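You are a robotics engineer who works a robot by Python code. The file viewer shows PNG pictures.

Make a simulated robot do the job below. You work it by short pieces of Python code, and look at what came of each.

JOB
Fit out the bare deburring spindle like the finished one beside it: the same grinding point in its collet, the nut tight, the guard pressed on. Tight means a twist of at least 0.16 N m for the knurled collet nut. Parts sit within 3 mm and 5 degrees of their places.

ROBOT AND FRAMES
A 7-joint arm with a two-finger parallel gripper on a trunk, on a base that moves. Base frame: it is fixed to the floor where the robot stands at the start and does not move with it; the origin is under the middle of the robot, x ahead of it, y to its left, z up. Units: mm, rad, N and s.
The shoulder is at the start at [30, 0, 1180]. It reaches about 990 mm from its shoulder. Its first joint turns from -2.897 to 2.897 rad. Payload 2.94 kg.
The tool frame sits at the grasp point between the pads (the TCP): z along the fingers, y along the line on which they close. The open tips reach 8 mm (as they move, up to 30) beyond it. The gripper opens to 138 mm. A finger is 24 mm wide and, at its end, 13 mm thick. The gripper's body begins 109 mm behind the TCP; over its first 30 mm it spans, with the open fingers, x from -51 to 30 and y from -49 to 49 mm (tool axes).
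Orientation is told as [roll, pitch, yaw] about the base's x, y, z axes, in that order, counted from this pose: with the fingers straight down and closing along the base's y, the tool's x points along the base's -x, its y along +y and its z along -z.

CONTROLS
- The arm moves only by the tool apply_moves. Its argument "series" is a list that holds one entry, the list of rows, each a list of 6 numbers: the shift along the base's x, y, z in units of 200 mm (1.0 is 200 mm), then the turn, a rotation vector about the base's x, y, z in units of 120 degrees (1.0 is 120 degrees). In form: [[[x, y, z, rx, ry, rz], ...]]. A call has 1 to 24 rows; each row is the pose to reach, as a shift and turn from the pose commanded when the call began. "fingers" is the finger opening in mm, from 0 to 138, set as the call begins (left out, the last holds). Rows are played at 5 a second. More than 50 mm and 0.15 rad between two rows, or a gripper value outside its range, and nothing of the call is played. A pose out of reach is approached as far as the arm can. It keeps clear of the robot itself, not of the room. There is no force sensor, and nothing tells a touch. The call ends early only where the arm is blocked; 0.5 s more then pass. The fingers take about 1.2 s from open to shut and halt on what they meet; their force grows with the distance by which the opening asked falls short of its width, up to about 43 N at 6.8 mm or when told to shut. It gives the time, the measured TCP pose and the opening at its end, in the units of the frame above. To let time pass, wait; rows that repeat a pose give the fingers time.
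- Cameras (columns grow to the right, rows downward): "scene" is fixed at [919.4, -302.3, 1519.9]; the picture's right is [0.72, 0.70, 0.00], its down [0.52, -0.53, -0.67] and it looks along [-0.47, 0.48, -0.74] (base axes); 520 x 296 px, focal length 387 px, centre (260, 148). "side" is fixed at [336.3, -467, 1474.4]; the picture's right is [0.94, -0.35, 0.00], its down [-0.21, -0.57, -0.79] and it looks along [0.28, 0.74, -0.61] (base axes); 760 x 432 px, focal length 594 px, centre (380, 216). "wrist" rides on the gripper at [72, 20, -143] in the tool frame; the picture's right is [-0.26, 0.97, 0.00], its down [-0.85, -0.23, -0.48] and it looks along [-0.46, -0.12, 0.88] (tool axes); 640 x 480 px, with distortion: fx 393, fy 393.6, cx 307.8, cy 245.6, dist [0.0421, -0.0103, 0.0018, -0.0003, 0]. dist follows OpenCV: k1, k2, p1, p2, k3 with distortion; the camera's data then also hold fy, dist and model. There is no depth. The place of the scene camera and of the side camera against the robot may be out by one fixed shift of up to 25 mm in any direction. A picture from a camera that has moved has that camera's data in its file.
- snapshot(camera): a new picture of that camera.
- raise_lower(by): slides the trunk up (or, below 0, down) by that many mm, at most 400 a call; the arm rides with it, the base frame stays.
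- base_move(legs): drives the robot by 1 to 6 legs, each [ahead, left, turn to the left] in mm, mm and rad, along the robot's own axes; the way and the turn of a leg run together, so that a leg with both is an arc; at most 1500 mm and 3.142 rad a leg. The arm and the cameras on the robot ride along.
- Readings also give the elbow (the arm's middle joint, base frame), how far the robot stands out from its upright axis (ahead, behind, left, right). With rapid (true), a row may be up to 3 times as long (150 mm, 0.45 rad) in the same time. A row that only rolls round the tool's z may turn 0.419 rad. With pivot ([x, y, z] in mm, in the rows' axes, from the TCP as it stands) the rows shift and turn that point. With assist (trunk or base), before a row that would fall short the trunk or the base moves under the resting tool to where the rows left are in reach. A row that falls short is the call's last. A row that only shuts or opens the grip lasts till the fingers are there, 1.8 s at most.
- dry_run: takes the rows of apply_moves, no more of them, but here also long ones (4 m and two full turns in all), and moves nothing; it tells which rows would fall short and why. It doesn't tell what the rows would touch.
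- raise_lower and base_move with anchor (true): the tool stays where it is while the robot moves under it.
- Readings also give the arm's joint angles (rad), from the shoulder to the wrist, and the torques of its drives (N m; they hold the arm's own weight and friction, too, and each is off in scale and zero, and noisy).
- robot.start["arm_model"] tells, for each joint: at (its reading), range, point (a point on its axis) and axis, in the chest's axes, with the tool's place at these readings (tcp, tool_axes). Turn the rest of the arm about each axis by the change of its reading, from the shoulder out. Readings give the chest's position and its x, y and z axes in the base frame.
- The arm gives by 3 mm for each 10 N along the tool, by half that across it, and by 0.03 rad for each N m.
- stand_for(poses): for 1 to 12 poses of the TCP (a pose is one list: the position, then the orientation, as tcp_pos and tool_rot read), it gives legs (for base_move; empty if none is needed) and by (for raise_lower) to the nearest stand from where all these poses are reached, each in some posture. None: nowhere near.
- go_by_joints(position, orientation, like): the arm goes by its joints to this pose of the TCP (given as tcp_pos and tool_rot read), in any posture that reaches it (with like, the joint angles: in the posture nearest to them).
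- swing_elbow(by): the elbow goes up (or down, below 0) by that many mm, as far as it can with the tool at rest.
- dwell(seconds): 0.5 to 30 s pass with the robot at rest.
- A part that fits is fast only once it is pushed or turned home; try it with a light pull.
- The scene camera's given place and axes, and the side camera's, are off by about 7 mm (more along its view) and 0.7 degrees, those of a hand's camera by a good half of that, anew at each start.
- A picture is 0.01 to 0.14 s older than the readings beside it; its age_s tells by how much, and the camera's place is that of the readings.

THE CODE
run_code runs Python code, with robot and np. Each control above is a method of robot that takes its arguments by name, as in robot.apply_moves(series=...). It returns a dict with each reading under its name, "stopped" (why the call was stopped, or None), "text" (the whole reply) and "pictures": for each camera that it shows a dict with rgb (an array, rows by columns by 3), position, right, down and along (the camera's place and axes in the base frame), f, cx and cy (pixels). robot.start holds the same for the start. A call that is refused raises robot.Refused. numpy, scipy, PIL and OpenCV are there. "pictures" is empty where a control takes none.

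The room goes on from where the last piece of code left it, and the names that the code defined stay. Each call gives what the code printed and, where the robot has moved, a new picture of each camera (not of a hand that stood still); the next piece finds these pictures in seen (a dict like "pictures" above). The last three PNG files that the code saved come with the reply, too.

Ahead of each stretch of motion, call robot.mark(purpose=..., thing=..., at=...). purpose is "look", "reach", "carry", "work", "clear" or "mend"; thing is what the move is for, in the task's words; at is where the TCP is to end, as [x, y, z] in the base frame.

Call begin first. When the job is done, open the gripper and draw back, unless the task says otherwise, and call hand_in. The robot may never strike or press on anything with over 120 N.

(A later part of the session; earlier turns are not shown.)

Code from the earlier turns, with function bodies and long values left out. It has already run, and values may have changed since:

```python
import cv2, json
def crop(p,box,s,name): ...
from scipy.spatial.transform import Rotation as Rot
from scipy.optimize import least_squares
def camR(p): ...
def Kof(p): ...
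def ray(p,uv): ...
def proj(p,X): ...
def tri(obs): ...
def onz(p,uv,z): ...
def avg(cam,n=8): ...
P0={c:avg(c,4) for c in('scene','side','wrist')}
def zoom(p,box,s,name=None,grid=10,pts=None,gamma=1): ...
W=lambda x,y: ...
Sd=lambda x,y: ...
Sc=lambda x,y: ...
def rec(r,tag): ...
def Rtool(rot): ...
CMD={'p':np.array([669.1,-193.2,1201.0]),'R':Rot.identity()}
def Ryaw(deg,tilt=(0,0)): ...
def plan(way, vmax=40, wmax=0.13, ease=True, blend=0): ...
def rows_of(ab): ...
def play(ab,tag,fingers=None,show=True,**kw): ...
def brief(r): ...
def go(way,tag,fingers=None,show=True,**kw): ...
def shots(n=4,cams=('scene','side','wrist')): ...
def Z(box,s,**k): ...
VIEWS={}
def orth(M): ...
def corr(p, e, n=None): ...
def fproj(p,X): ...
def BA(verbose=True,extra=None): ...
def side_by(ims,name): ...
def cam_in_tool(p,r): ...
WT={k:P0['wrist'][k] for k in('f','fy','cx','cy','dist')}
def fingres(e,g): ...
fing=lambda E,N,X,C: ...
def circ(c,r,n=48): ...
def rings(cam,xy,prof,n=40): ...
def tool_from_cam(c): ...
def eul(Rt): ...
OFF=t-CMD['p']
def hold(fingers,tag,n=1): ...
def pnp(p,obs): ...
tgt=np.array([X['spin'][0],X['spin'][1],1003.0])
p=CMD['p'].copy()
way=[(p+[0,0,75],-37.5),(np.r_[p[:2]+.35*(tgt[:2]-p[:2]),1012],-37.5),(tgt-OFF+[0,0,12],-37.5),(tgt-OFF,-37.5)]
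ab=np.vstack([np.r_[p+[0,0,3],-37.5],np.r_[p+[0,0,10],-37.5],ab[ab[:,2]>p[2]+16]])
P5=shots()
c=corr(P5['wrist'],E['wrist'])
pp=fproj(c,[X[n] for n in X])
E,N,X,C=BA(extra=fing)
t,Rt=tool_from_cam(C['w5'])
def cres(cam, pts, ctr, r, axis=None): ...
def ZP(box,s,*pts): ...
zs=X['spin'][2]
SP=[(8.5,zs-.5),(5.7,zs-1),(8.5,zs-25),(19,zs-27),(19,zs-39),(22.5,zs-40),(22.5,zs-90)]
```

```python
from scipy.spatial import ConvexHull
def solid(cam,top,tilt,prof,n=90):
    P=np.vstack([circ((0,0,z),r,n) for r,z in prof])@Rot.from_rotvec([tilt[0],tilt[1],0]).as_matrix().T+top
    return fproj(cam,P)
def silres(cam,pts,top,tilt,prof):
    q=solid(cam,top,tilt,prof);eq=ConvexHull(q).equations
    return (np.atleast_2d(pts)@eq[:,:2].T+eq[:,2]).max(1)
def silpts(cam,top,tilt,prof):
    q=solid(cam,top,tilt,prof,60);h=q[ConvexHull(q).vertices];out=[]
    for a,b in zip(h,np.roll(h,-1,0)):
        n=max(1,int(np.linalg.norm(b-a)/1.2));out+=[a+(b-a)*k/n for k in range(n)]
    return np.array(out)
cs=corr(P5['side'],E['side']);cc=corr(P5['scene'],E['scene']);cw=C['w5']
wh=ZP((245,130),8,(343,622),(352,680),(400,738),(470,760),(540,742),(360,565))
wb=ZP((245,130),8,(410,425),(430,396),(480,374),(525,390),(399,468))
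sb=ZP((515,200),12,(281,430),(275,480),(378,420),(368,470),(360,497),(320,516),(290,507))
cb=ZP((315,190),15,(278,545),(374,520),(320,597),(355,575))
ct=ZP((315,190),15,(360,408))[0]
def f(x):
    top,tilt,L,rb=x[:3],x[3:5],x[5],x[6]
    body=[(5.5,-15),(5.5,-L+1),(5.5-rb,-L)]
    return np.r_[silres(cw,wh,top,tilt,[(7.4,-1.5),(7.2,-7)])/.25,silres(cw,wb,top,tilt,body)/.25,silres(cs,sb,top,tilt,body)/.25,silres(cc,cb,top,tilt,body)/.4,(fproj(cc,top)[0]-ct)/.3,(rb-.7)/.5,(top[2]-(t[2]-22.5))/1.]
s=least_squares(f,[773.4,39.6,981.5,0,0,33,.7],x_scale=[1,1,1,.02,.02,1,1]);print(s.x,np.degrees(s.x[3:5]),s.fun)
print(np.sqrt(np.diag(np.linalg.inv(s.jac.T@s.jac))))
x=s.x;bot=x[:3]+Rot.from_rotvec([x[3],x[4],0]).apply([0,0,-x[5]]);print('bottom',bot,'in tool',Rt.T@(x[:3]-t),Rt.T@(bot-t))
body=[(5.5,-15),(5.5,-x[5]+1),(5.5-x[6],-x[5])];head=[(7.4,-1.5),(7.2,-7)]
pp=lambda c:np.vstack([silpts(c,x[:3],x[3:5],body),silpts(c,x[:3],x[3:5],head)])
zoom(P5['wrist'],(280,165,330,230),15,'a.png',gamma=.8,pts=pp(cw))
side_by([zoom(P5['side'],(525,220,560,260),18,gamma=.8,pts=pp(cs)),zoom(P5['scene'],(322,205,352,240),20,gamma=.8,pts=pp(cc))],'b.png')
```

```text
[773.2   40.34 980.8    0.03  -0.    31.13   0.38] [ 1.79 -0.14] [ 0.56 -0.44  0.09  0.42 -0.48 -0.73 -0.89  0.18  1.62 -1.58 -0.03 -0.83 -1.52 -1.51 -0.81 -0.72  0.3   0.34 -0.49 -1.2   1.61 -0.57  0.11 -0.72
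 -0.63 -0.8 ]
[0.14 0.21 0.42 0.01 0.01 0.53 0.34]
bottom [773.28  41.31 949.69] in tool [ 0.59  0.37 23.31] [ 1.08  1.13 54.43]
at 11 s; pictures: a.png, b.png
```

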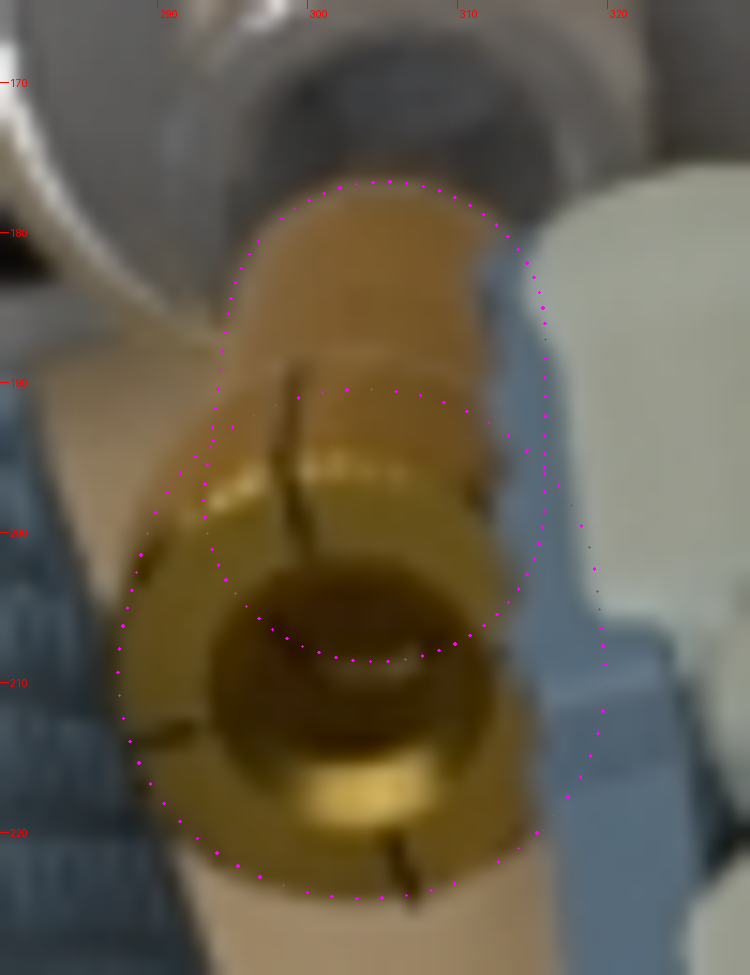

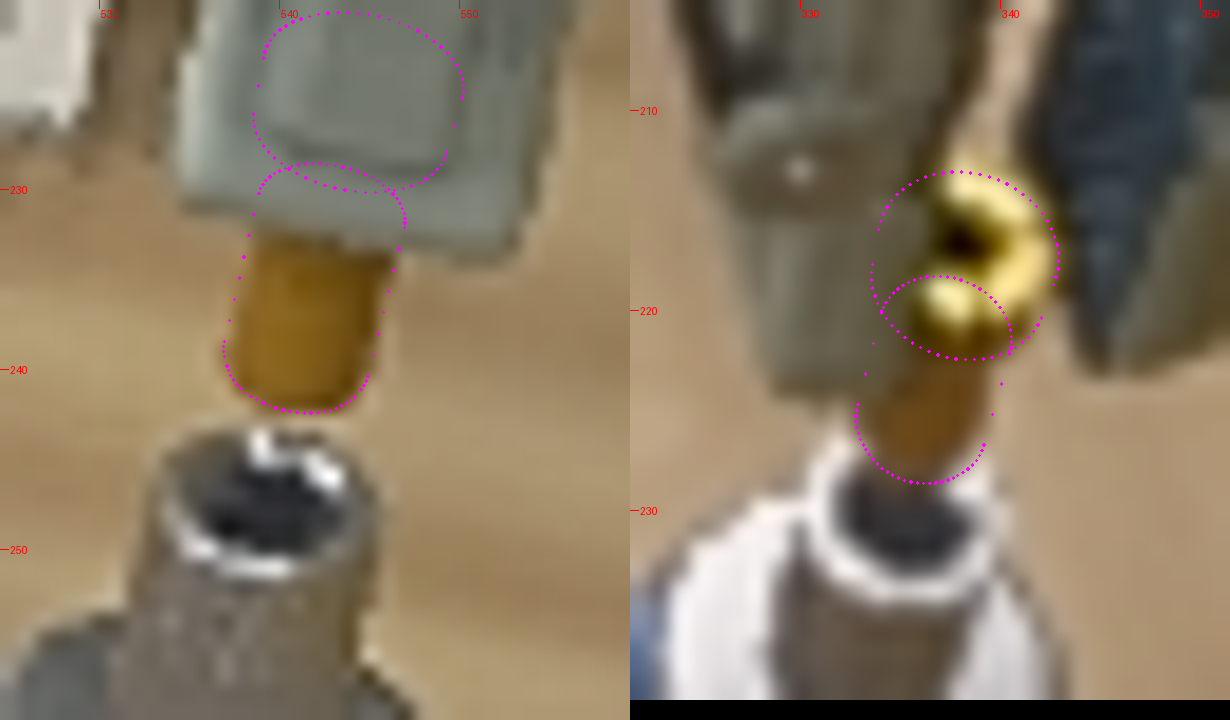

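```python
SPN=np.array([773.6,41.9,936.5])
COL=dict(top=Rt.T@(x[:3]-t),bot=Rt.T@(bot-t))
robot.mark(purpose='carry',thing='collet',at=[773.8,40.4,992.5])
r=go([(CMD['p']+[.35,.8,-11.5],-37.5)],'collet_mouth',vmax=8)
P6=shots()
def track(ref,p,names,half=7,guess=None):
    # follow the features of the solved view ref into picture p by warped patches
    c0=guess or corr(p,E['wrist']);g0=cv2.cvtColor(ref['rgb'],cv2.COLOR_RGB2GRAY).astype(np.float32);g1=cv2.cvtColor(p['rgb'],cv2.COLOR_RGB2GRAY).astype(np.float32)
    obs={}
    for n in names:
        u=fproj(c0,X[n])[0]
        if not(16<u[0]<624 and 16<u[1]<464): continue
        gx,gy=np.meshgrid(np.arange(-half,half+1),np.arange(-half,half+1));ui=np.round(u)
        px=np.c_[gx.ravel(),gy.ravel()]+ui
        nn=cv2.undistortPoints(px[:,None].astype(float),Kof(c0),np.array(c0['dist']))[:,0]
        d=np.c_[nn,np.ones(len(nn))]@camR(c0);Q=c0['position']+d*((X[n][2]-c0['position'][2])/d[:,2])[:,None]
        m=fproj(ref,Q).astype(np.float32).reshape(2*half+1,2*half+1,2)
        T=cv2.remap(g0,m[...,0],m[...,1],cv2.INTER_CUBIC)
        S_=7;x0,y0=int(ui[0])-half-S_,int(ui[1])-half-S_
        win=g1[y0:y0+2*(half+S_)+1,x0:x0+2*(half+S_)+1]
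        M=cv2.matchTemplate(win,T,cv2.TM_CCOEFF_NORMED);j,i=np.unravel_index(M.argmax(),M.shape)
        if M.max()<.9 or min(i,j)==0 or max(i,j)==2*S_: continue
        pb=lambda a,b,c:.5*(a-c)/(a-2*b+c)
        obs[n]=u+[i-S_+pb(*M[j,i-1:i+2]),j-S_+pb(*M[j-1:j+2,i])]
    return obs
NAMES=['r1','r2','r4','b1','b3','b4','f1','f2','f3']
def locate(p,ref,names=NAMES,half=9):
    obs=track(ref,p,names,half);c,res=pnp(p,obs)
    t,Rt=tool_from_cam(c);print(list(obs),'rms',np.sqrt((res**2).mean()).round(2),'tool',t,eul(Rt),'off',t-CMD['p']);return c,t,Rt
c6,t,Rt=locate(P6['wrist'],C['w5'])
top=t+Rt@COL['top'];bot=t+Rt@COL['bot'];print(top,bot,bot-SPN)
side_by([zoom(P6['wrist'],(280,160,330,230),11,gamma=.8,pts=rings(c6,SPN,SP[:2])),zoom(P6['side'],(525,225,555,262),20,gamma=.8)],'a.png')
```

```text
t 11.8 cmd [775.29  40.87 991.99 -37.5 ] tcp [773.2, 39.8, 993.5] rot [0.001, 0.0, -0.651] open 15.2 
  q [-0.143, 0.721, 0.422, 1.503, -0.328, 0.99, 1.309] 
  tq [0.11, -19.22, 4.2, -5.85, -0.01, 0.08, 0.1] chest [236.5, -194.1, 1179.9]
['r1', 'r2', 'r4', 'b1', 'b3', 'b4', 'f1', 'f2', 'f3'] rms 0.05 tool [773.85  41.1  992.73] [  0.08   0.01 -37.33] off [-1.44  0.23  0.74]
[773.63  41.78 969.42] [773.72  42.72 938.3 ] [0.12 0.82 1.8 ]
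at 12 s; pictures: scene, wrist, side, a.png
```

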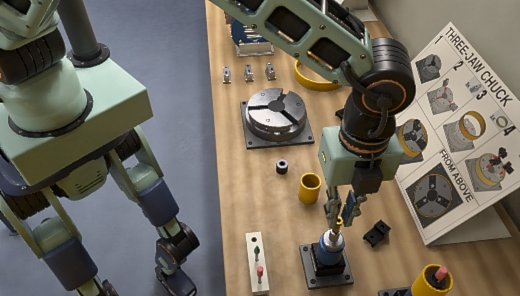

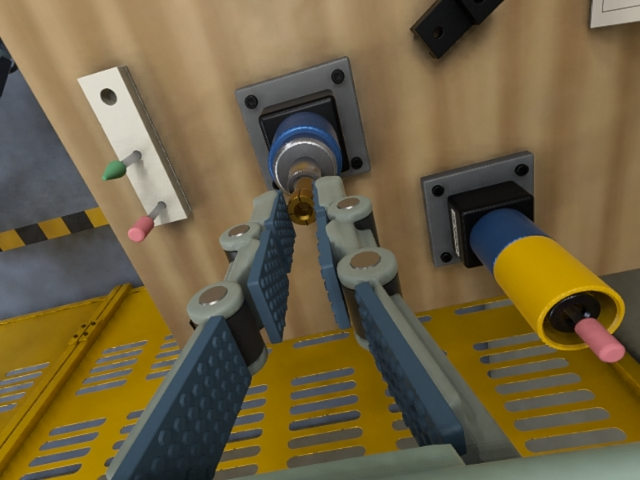

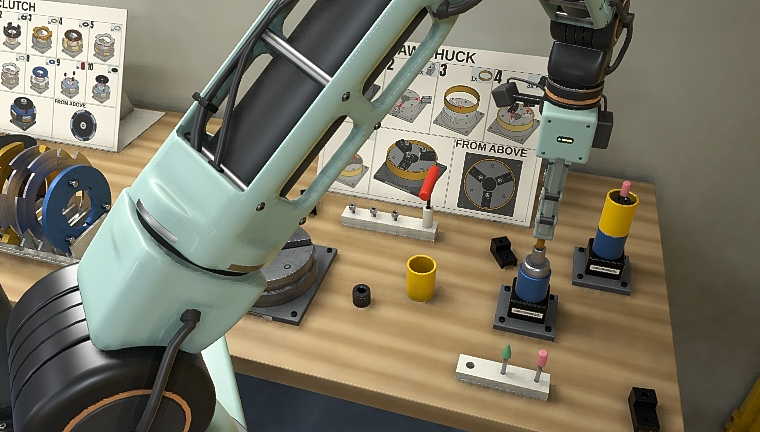

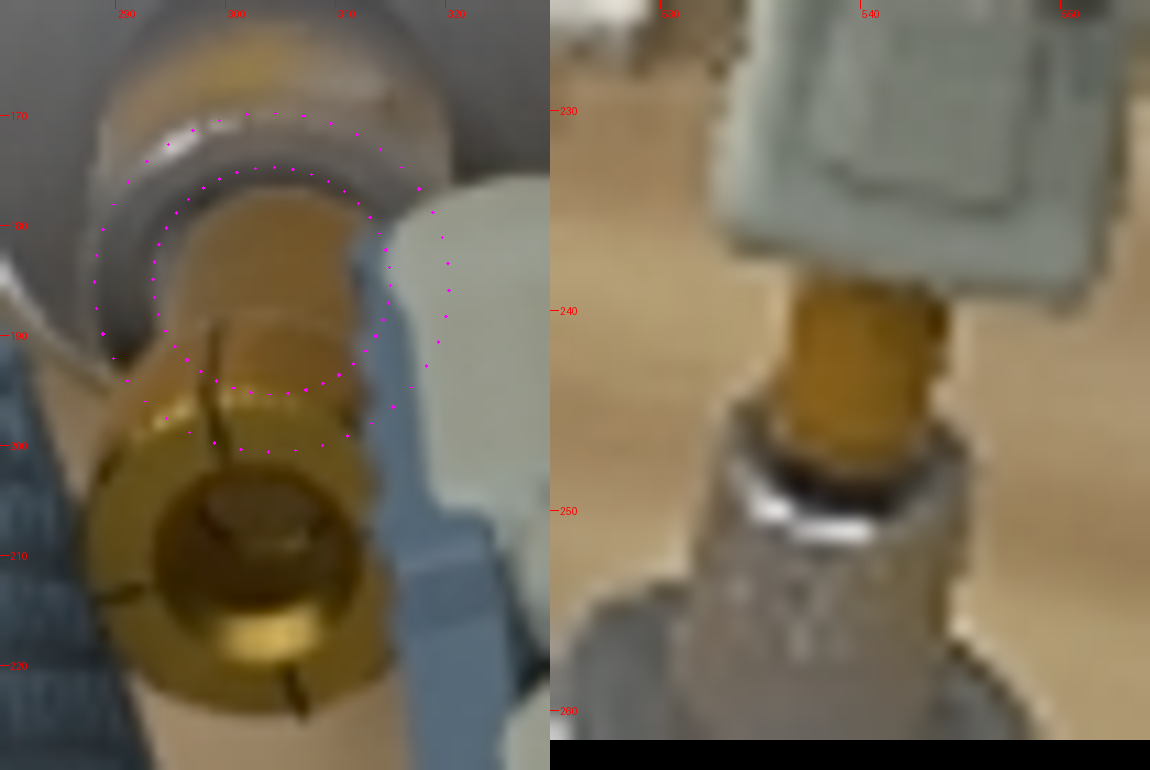

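```python
robot.mark(purpose='carry',thing='collet',at=[773.7,40.7,969])
p=CMD['p'].copy()
ab=np.array([np.r_[p+d,-37.5] for d in([-.1,-.5,-1],[-.1,-.5,-3.5],[-.1,-.5,-7],[-.1,-.4,-11.5],[-.1,-.3,-16],[-.1,-.3,-19.5],[-.1,-.3,-22],[-.1,-.3,-23.8])])
r=play(ab,'collet_in')
P7=shots()
c7,t,Rt=locate(P7['wrist'],C['w5'])
top=t+Rt@COL['top'];bot=t+Rt@COL['bot'];print(top,bot,bot-SPN)
side_by([zoom(P7['wrist'],(280,160,330,230),11,gamma=.8,pts=rings(c7,SPN,SP[:2])),zoom(P7['side'],(525,230,555,267),20,gamma=.8)],'a.png')
```

```text
t 13.7 cmd [775.19  40.57 968.19 -37.5 ] tcp [774.2, 40.3, 969.5] rot [-0.002, 0.001, -0.65] open 15.2 
  q [-0.14, 0.761, 0.429, 1.51, -0.361, 0.953, 1.332] 
  tq [-1.24, -18.74, 4.76, -6.66, 0.13, -0.53, 0.13] chest [236.1, -194.4, 1179.2]
['r1', 'r2', 'r4', 'b1', 'b3', 'b4', 'f1', 'f2', 'f3'] rms 0.06 tool [774.28  40.65 969.48] [ -0.13   0.1  -37.36] off [-0.91  0.09  1.29]
[773.98  41.29 946.17] [773.96  42.17 915.05] [  0.36   0.27 -21.45]
at 14 s; pictures: scene, wrist, side, a.png
```

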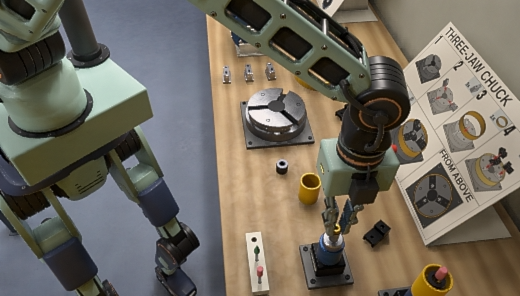

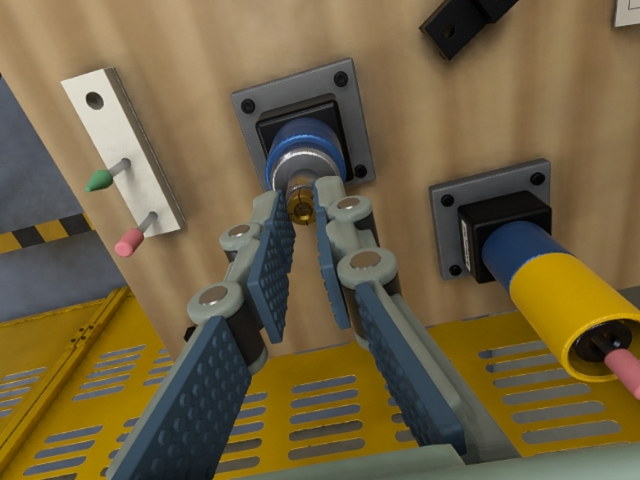

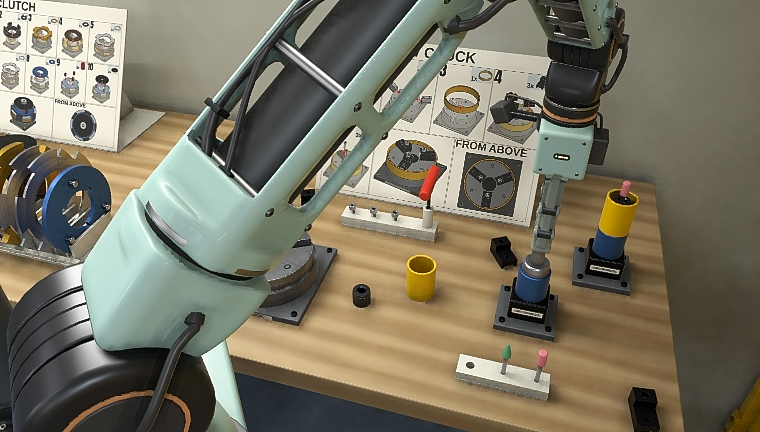

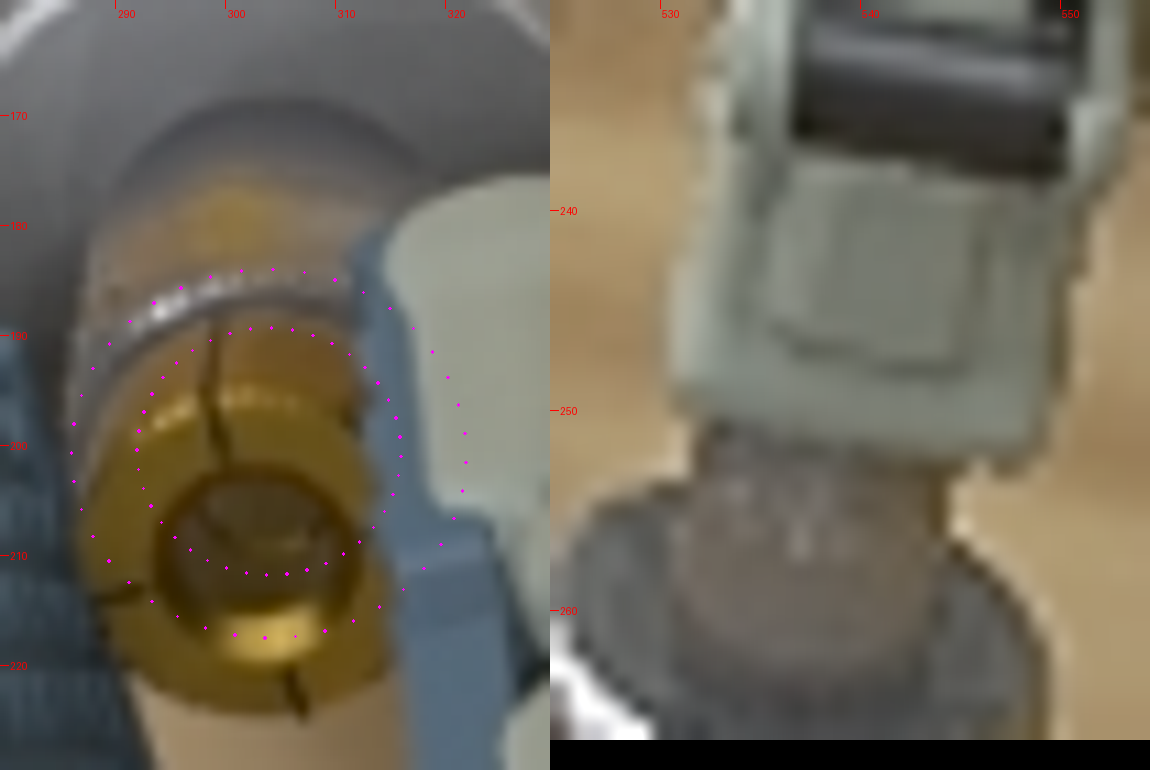

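```python
FIN=np.mean([X['f2'],X['f3']],0);print('fin axis',FIN,X['fin'])
zoom(P6['wrist'],(525,265,635,375),9,'a.png',gamma=.55)
zoom(P5['wrist'],(520,260,625,355),10,'b.png',gamma=.55)
side_by([zoom(P0['wrist'],(422,128,464,170),16,gamma=.6),zoom(P0['side'],(346,276,378,314),18,gamma=.6)],'c.png')
```

```text
fin axis [939.77  78.76 814.34] [939.55  78.45 982.03]
at 14 s; pictures: a.png, b.png, c.png
```

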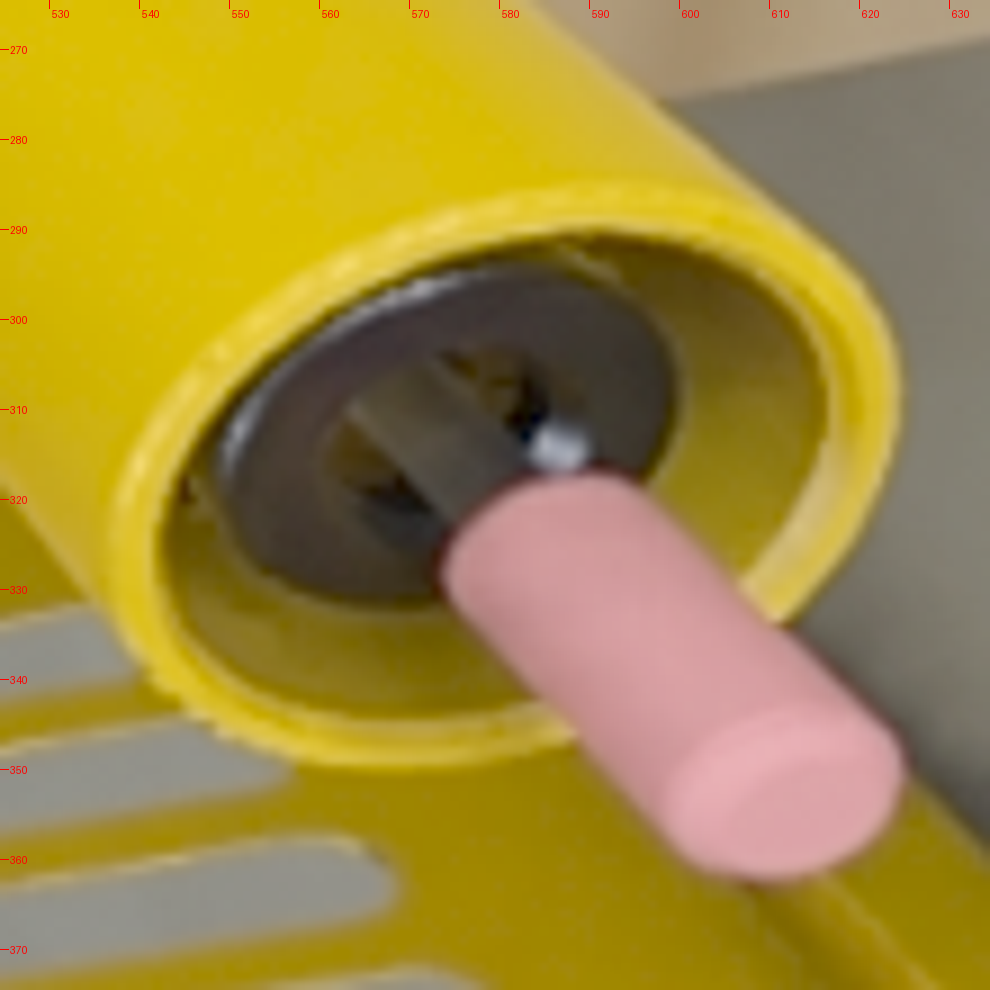

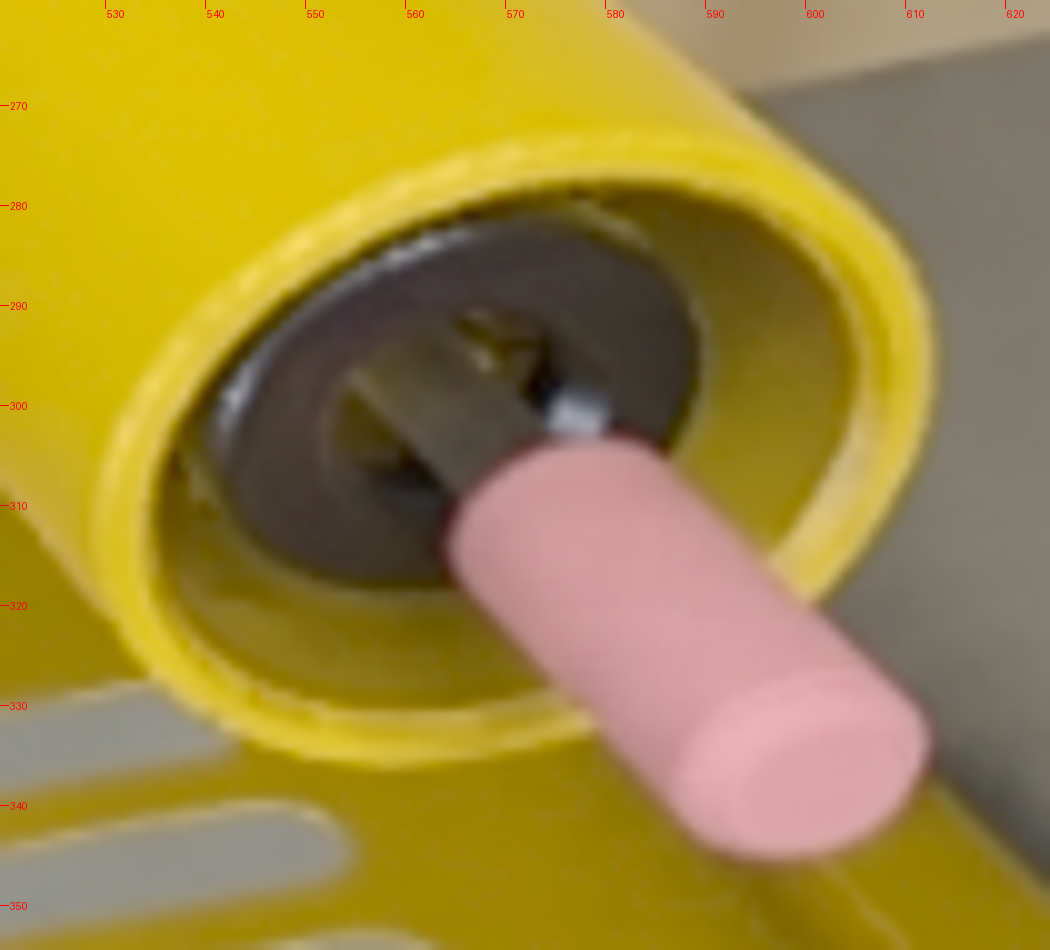

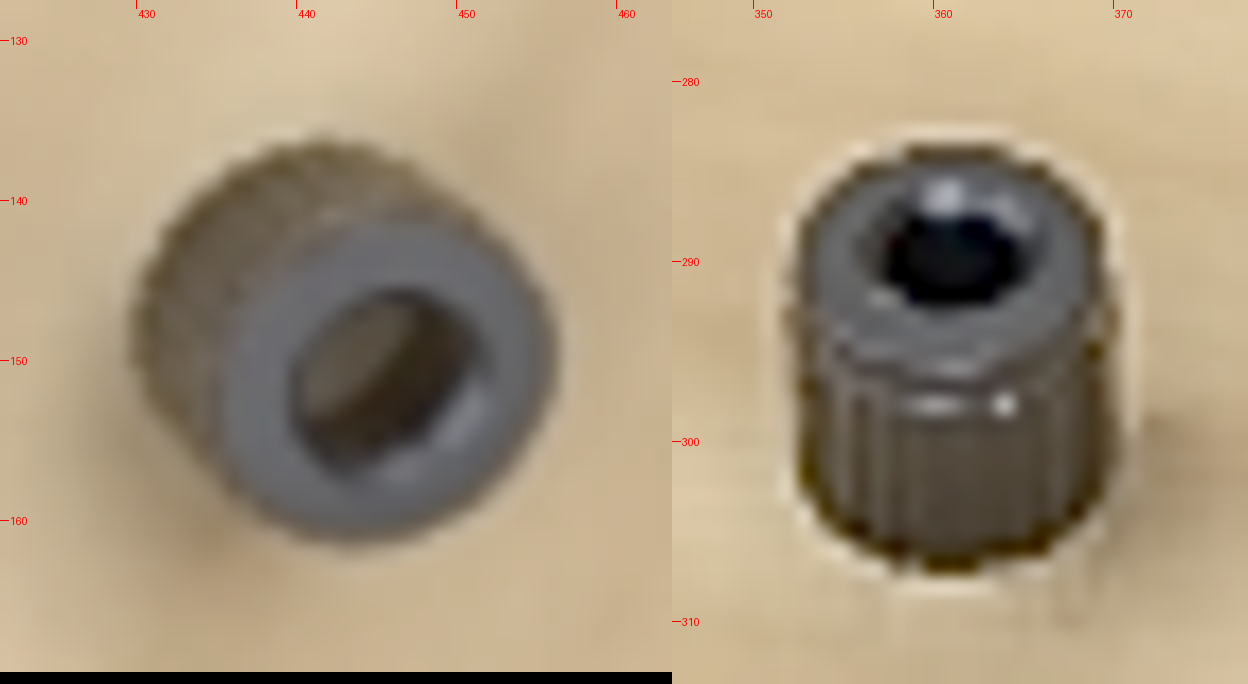

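```python
FIN=np.array([939.65,78.6])
def fitring(obs,xy,z0,r0,free=False):
    f=lambda x:np.concatenate([cres(c,p,np.r_[x[2:4] if free else xy,x[0]],x[1]) for c,p in obs])
    s=least_squares(f,np.r_[z0,r0,xy] if free else [z0,r0]);return s.x,np.abs(s.fun).max()
b5,b6=(520,260),(525,265)
print('fin nut top rim',fitring([(C['w5'],ZP(b5,10,(235,540),(300,578),(390,592),(700,360),(680,290),(620,240))),(c6,ZP(b6,9,(240,560),(320,600),(390,608),(678,390),(650,315),(590,278)))],FIN,950,13))
print('fin guard rim outer',fitring([(C['w5'],ZP(b5,10,(390,768),(250,738),(935,350),(890,500),(540,740))),(c6,ZP(b6,9,(390,768),(250,745),(902,390),(860,545),(550,745)))],FIN,955,22))
print('fin guard inner',fitring([(C['w5'],ZP(b5,10,(158,520),(300,280),(600,178),(750,200))),(c6,ZP(b6,9,(158,545),(300,335),(600,233),(720,255)))],FIN,955,19))
print('fin head bottom',fitring([(C['w5'],ZP(b5,10,(445,545),(500,470),(590,435),(650,448))),(c6,ZP(b6,9,(442,570),(490,500),(580,470),(630,480)))],FIN,962,6))
print('fin head top',fitring([(C['w5'],ZP(b5,10,(780,858),(700,830),(930,745),(880,825))),(c6,ZP(b6,9,(770,880),(700,860),(905,770),(860,850)))],FIN,981,6))
print('pink head bottom',fitring([(C['w3'],ZP((305,295),9,(297,540),(330,492),(400,476),(470,497)))],X['pink'][:2],856,6))
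print('pink head top',fitring([(C['w3'],ZP((305,295),9,(322,825),(360,878),(430,893),(500,868),(532,805)))],X['pink'][:2],875,6))
# loose nut
no=[(C['w0'],ZP((422,128),16,(130,340),(165,235),(240,160),(330,135),(430,180),(530,270),(560,365),(520,465),(440,527),(350,547),(260,520),(175,440))),
    (C['side'],ZP((346,276),18,(795-672,290),(800-672,470),(850-672,545),(950-672,575),(1060-672,545),(1113-672,460),(1113-672,290),(1060-672,180),(950-672,145),(850-672,180))),
    (C['scene'],ZP((235,150),7,(330,61),(288,105),(288,145),(330,173),(370,140),(372,100)))]
f=lambda x:np.r_[np.concatenate([silres(c,p,x[:3],(0,0),[(x[3]-1.5,0),(x[3],-2),(x[3],-x[4])]) for c,p in no])/.3,(x[:3]-X['nut'])/1]
s=least_squares(f,np.r_[X['nut'],14,25]);print('nut',s.x,np.abs(s.fun).max());NUT=s.x.copy()
print('nut hole',fitring([(C['w0'],ZP((422,128),16,(290,400),(320,325),(400,288),(470,320)))],NUT[:2],826,6))
go_=[(C['w0'],ZP((410,40),5,(65,860),(90,808),(150,786),(210,808),(275,885),(292,930),(260,990),(195,1019),(135,992),(90,925))),
    (C['side'],ZP((340,245),10,(667,197),(730,115),(817,95),(910,120),(967,205),(947,470),(900,540),(805,569),(700,535),(660,460))),
    (C['scene'],ZP((235,150),7,(530,158),(458,215),(445,315),(470,365),(520,385),(575,350),(604,222),(580,175)))]
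f=lambda x:np.r_[np.concatenate([silres(c,p,x[:3],(0,0),[(x[3],0),(x[3],-x[4])]) for c,p in go_])/.3,(x[:3]-X['guard'])/1]
s=least_squares(f,np.r_[X['guard'],22,58]);print('guard',s.x,np.abs(s.fun).max());GRD=s.x.copy()
print('table',[tri([(C['side'],ZP((445,330),10,(1020,705))[0]),(C['scene'],ZP((235,150),7,(124,1020))[0])])])
```

```text
fin nut top rim (array([950.46,  13.58]), np.float64(1.2523164212015008))
fin guard rim outer (array([955.71,  22.68]), np.float64(0.8916563108563461))
fin guard inner (array([955.3 ,  19.47]), np.float64(0.7760375079327364))
fin head bottom (array([960.93,   6.11]), np.float64(0.6918273301158279))
fin head top (array([982. ,   5.8]), np.float64(0.6750500262864176))
pink head bottom (array([854.55,   5.98]), np.float64(0.33692156491587744))
pink head top (array([875.39,   5.91]), np.float64(0.14760111015858615))
nut [546.41 157.88 827.49  14.    25.83] 2.4020448835203942
nut hole (array([826.29,   7.79]), np.float64(0.037486328059800705))
guard [641.32 144.94 860.38  22.79  58.63] 1.6849605440298752
table [(array([ 716.2 , -103.37,  801.55]), [array([-0., -0.]), array([-0.,  0.])])]
at 14 s; pictures: none, as the robot has not moved
```

```python
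robot.mark(purpose='clear',thing='collet',at=[774,41,1000])
r=hold(46,'collet_release')
P8=shots(2)
OFF=np.array([-1.3,.5,0.])
tgt=np.array([NUT[0],NUT[1],880.])
p=CMD['p'].copy()
way=[(p+[0,0,38],-37.5),(np.array([690,85,1000]),5),(np.array([585,138,945]),52),(tgt-OFF+[0,0,22],72),(tgt-OFF,75)]
ab=plan(way,vmax=35,wmax=.14,blend=10)
print(len(ab),robot.dry_run(series=[rows_of(ab[:24])])['text'])
robot.mark(purpose='reach',thing='collet nut',at=list(tgt))
r=play(ab,'nut_hover')
P9=shots()
c=corr(P9['wrist'],E['wrist'])
zoom(P9['wrist'],(240,130,370,260),7,'a.png',gamma=.6,pts=rings(c,NUT,[(14,NUT[2]-2),(6.5,NUT[2]-1),(14,802)]))
side_by([zoom(P8['wrist'],(275,160,335,235),9,gamma=.8),zoom(P9['side'],(522,228,558,272),16,gamma=.8)],'b.png')
```

```text
t 14.4 cmd [775.19  40.57 968.19 -37.5 ] tcp [775.2, 40.4, 969.0] rot [-0.002, 0.001, -0.65] open 45.6 
  q [-0.141, 0.763, 0.429, 1.51, -0.361, 0.951, 1.332] 
  tq [0.1, -19.97, 4.42, -5.6, 0.02, 0.12, 0.12] chest [236.4, -194.1, 1179.2]
18 every row is in reach
t 18.5 cmd [547.71 157.38 880.    75.  ] tcp [545.6, 156.3, 881.1] rot [-0.001, -0.002, 1.312] open 45.6 
  q [-0.305, 0.822, 0.737, 1.97, -0.871, 0.7, 0.29] 
  tq [0.23, -16.27, 6.08, -2.97, -0.03, 0.07, 0.16] chest [236.4, -194.2, 1179.2]
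at 18 s; pictures: scene, wrist, side, a.png, b.png
```

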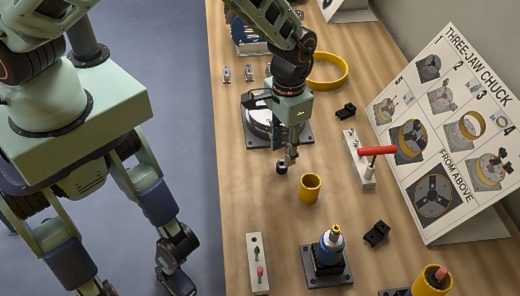

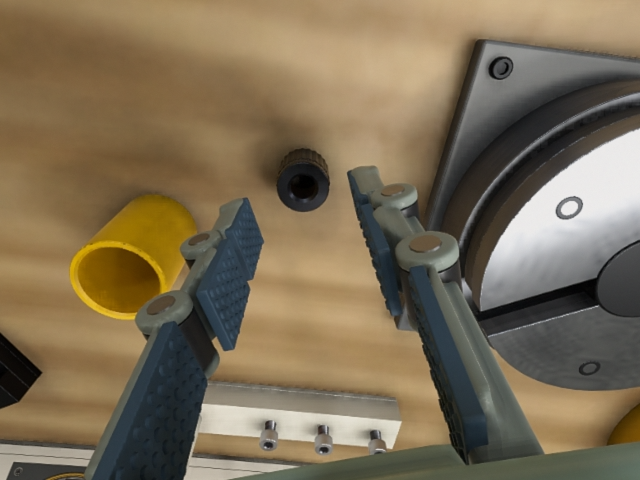

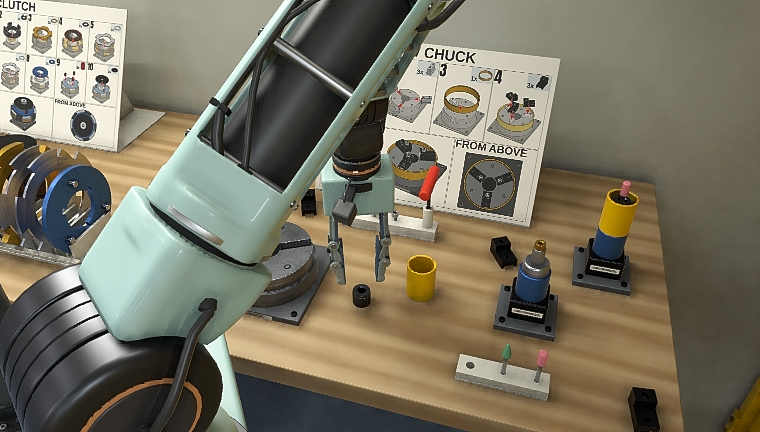

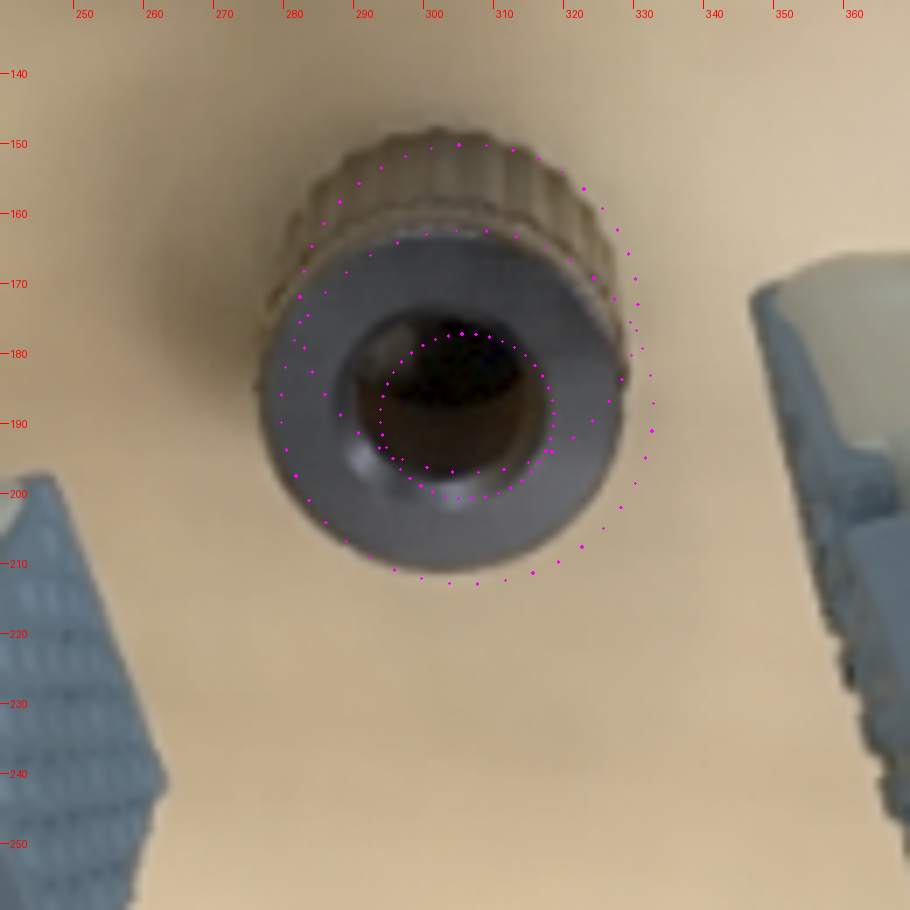

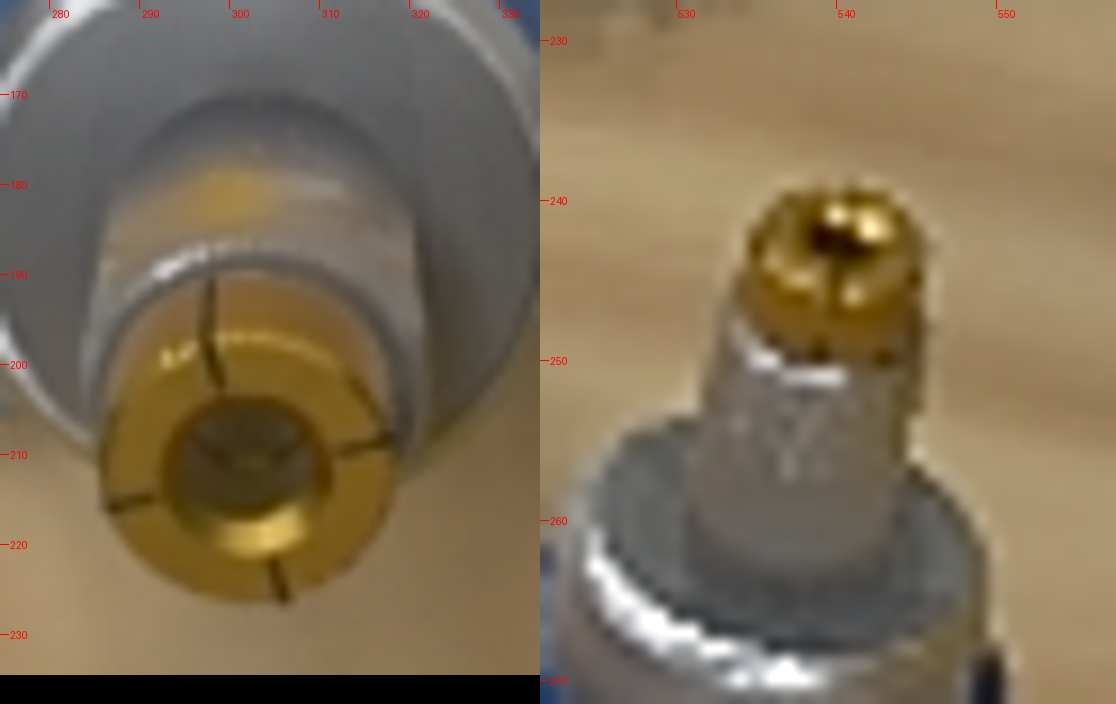

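```python
c=corr(P9['wrist'],E['wrist']);pp=fproj(c,[X[n] for n in X])
zoom(P9['wrist'],(60,185,210,330),6,'a.png',gamma=.8,pts=pp)
zoom(P9['wrist'],(465,30,600,230),5,'b.png',gamma=.7,pts=pp)
side_by([zoom(P0['side'],(265,235,345,330),7,gamma=.7),zoom(P0['scene'],(238,95,320,155),7,gamma=.7)],'c.png')
```

```text
at 18 s; pictures: a.png, b.png, c.png
```

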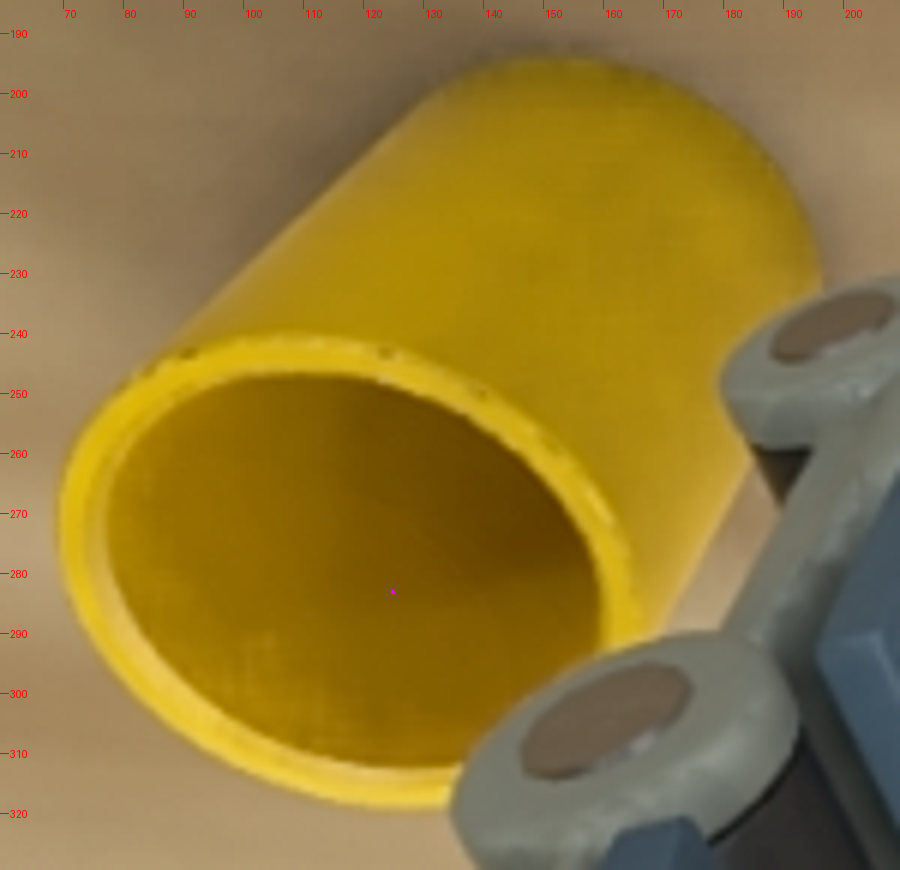

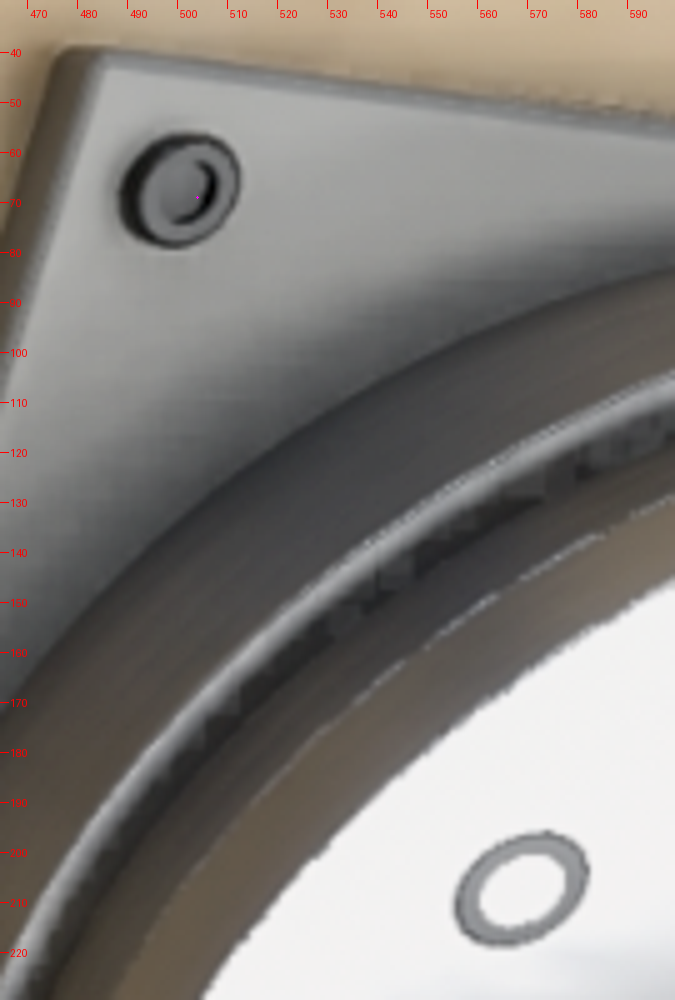

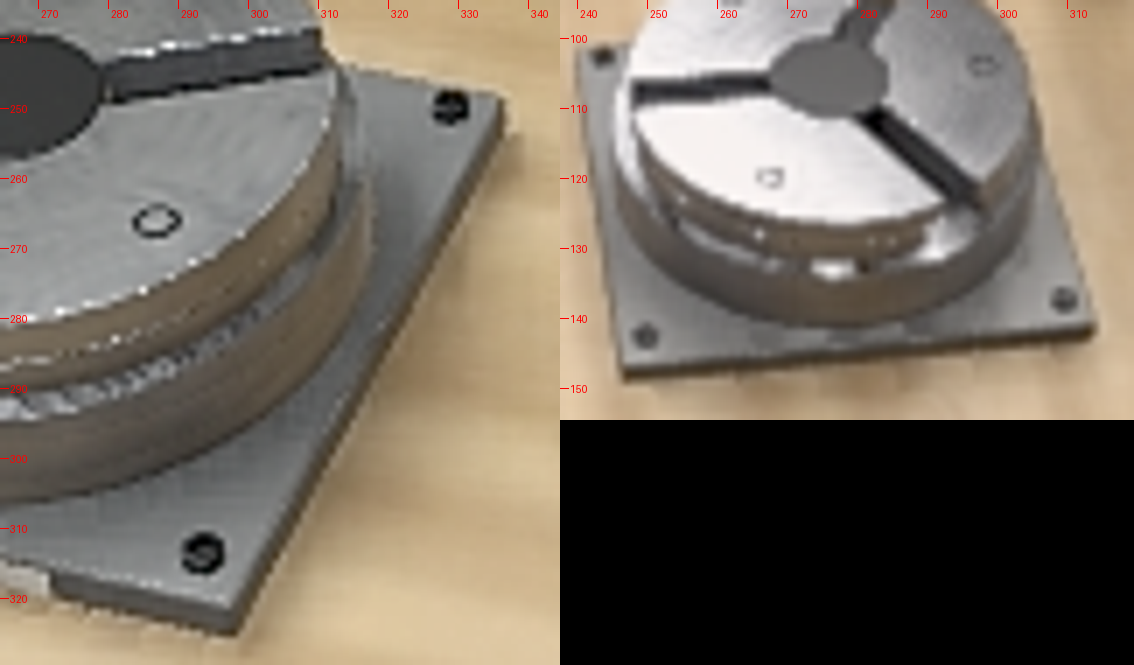

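```python
def ctr_px(c,pts,z):
    Q=np.array([onz(c,u,z)[:2] for u in pts]);A=np.c_[2*Q,np.ones(len(Q))];s=np.linalg.lstsq(A,(Q**2).sum(1),rcond=None)[0]
    r=np.sqrt(s[2]+s[0]**2+s[1]**2);print('ring',s[:2],r,np.abs(np.linalg.norm(Q-s[:2],axis=1)-r).max());return tuple(fproj(c,[s[0],s[1],z])[0])
gp=ctr_px(c,ZP((60,185),6,(57,520),(100,410),(280,333),(450,372),(570,455),(640,600),(400,809),(250,778),(120,680)),860)
np_=ctr_px(c,ZP((240,130),7,(440,305),(335,400),(548,400),(370,330),(515,335),(445,508),(370,478),(520,475)),827.3)
np2=ctr_px(c,ZP((240,130),7,(440,228),(258,400),(625,400),(440,574),(310,520),(575,520),(312,278),(572,278)),826)
print(np_,np2)
VIEWS['w9']=(P9['wrist'],{'guard':gp,'nut':np_,**Z((465,30),5,c1=(181,191),m1=(522,889))})
VIEWS['side'][1].update(Z((265,235),7,c1=(203,553),c2=(450,107),m1=(156,221)))
VIEWS['scene'][1].update(Z((238,95),7,c1=(646-560,336),c2=(1064-560,299),m1=(770-560,177)))
VIEWS['w0'][1].update(Z((410,40),5,m1=(440,93)))
E,N,X,C=BA(extra=fing)
t,Rt=tool_from_cam(C['w9']);print(t,eul(Rt),'off',t-CMD['p'],'nut in tool',Rt.T@(X['nut']-t))
print(corr(WT,E['wrist'])['position'])
```

```text
ring [643.55 142.82] 23.034911282036145 0.3638646616953025
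ring [547.52 156.01] 7.907983601019325 0.129560552537356
ring [547.69 156.3 ] 13.679964725053479 0.09819942862595354
(np.float64(302.58888977606057), np.float64(187.7827385705843)) (np.float64(302.6294650984449), np.float64(187.5315723485253))
wrist [2.04 1.33 4.37] [-0.84 -0.77  1.37]
scene [ 4.87 -3.51 -6.83] [  0.27  -3.27 -20.15]
side [ 5.98 -2.05 -4.97] [-3.    1.81  5.19]
sd wrist [0.24 0.74 1.36] [1.71 1.45 1.  ]
w2 [0.09 0.05 0.11] [-0.14  0.7  -0.84]
w1 [ 0.03  0.12 -0.02] [ 0.23 -0.14  1.16]
w0 [ 0.63 -0.1   0.22] [ 0.02 -0.88  0.52]
w3 [ 0.14 -0.23 -0.16] [-0.55 -1.01 -1.19]
w5 [-0.24 -0.68  0.2 ] [-0.4   0.18 -0.77]
w9 [-0.71  0.91 -0.39] [0.6  0.69 1.07]
b1 [726.34  35.03 814.72] [0.64 0.56 1.76]
b2 [780.23  -6.29 814.71] [0.75 0.59 1.76]
b3 [767.46  88.97 814.72] [0.72 0.61 1.76]
b4 [821.36  47.67 814.71] [0.83 0.66 1.76]
c1 [438.11 156.29 816.12] [0.67 0.7  1.92]
c2 [530.97 278.31 815.74] [0.8  1.11 2.16]
collet [640.69 -26.34 835.63] [0.56 0.52 1.76]
f1 [892.17  71.6  814.73] [0.99 0.7  1.76]
f2 [945.92  30.54 814.72] [1.15 0.74 1.77]
f3 [933.53 125.6  814.72] [1.14 0.8  1.77]
fin [939.6   77.9  981.98] [1.16 0.68 1.7 ]
gh [676.19 -53.65 818.57] [0.6  0.55 1.73]
guard [641.91 143.94 860.23] [0.72 0.65 1.77]
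m1 [446.07 210.09 864.26] [0.66 0.83 1.86]
nut [546.5  157.11 827.39] [0.65 0.7  1.95]
ph [712.11 -81.05 818.59] [0.65 0.59 1.73]
pink [711.65 -80.71 876.25] [0.61 0.55 1.68]
r1 [617.73 -28.78 818.55] [0.56 0.52 1.73]
r2 [636.94  -3.54 818.53] [0.56 0.52 1.73]
r3 [ 715.55 -103.95  818.56] [0.67 0.62 1.73]
r4 [735.04 -78.4  818.55] [0.68 0.6  1.73]
spin [773.78  41.34 936.36] [0.75 0.53 1.68]
w2 rms 0.14 []
w1 rms 0.2 []
w0 rms 0.18 []
scene rms 0.12 []
side rms 0.16 []
w3 rms 0.11 []
w5 rms 0.15 []
w9 rms 0.07 []
[546.32 157.78 881.22] [-0.   -0.01 75.13] off [-1.4   0.4   1.22] nut in tool [ 0.6  -0.35 53.83]
[  68.33   21.12 -139.79]
at 18 s; pictures: none, as the robot has not moved
```

```python
SPN=np.r_[(X['spin'][:2]+np.mean([X[k][:2] for k in('b1','b2','b3','b4')],0))/2,936.55]
OFF=t-CMD['p']
tgt=np.array([546.8,157.0,840.5])
robot.mark(purpose='reach',thing='collet nut',at=list(tgt))
r=go([(tgt-OFF,75)],'nut_down',vmax=16)
P10a=shots(2,('wrist',))
r=hold(0,'nut_grip')
P10=shots()
side_by([zoom(q['wrist'],(245,150,365,280),5.5,gamma=.6) for q in(P10a,P10)],'a.png')
c10,t,Rt=locate(P10['wrist'],C['w9'],['c1','m1'],half=14)
```

```text
t 19.9 cmd [548.2  156.6  839.28  75.  ] tcp [546.9, 157.7, 839.5] rot [-0.001, -0.003, 1.31] open 45.6 
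  q [-0.354, 0.904, 0.668, 1.955, -0.962, 0.637, 0.356] 
  tq [-0.33, -16.29, 5.91, -2.34, -0.09, 0.07, 0.16] chest [236.0, -193.2, 1179.5]
t 20.6 cmd [548.2  156.6  839.28  75.  ] tcp [546.9, 157.6, 839.3] rot [-0.001, -0.003, 1.31] open 28.6 
  q [-0.354, 0.904, 0.668, 1.955, -0.962, 0.637, 0.356] 
  tq [-0.28, -16.73, 6.2, -2.63, -0.01, 0.14, 0.13] chest [236.0, -193.3, 1179.5]
['c1'] rms 0.03 tool [546.81 157.83 839.31] [ 0.03 -0.01 75.06] off [-1.38  1.23  0.03]
at 21 s; pictures: scene, wrist, side, a.png
```

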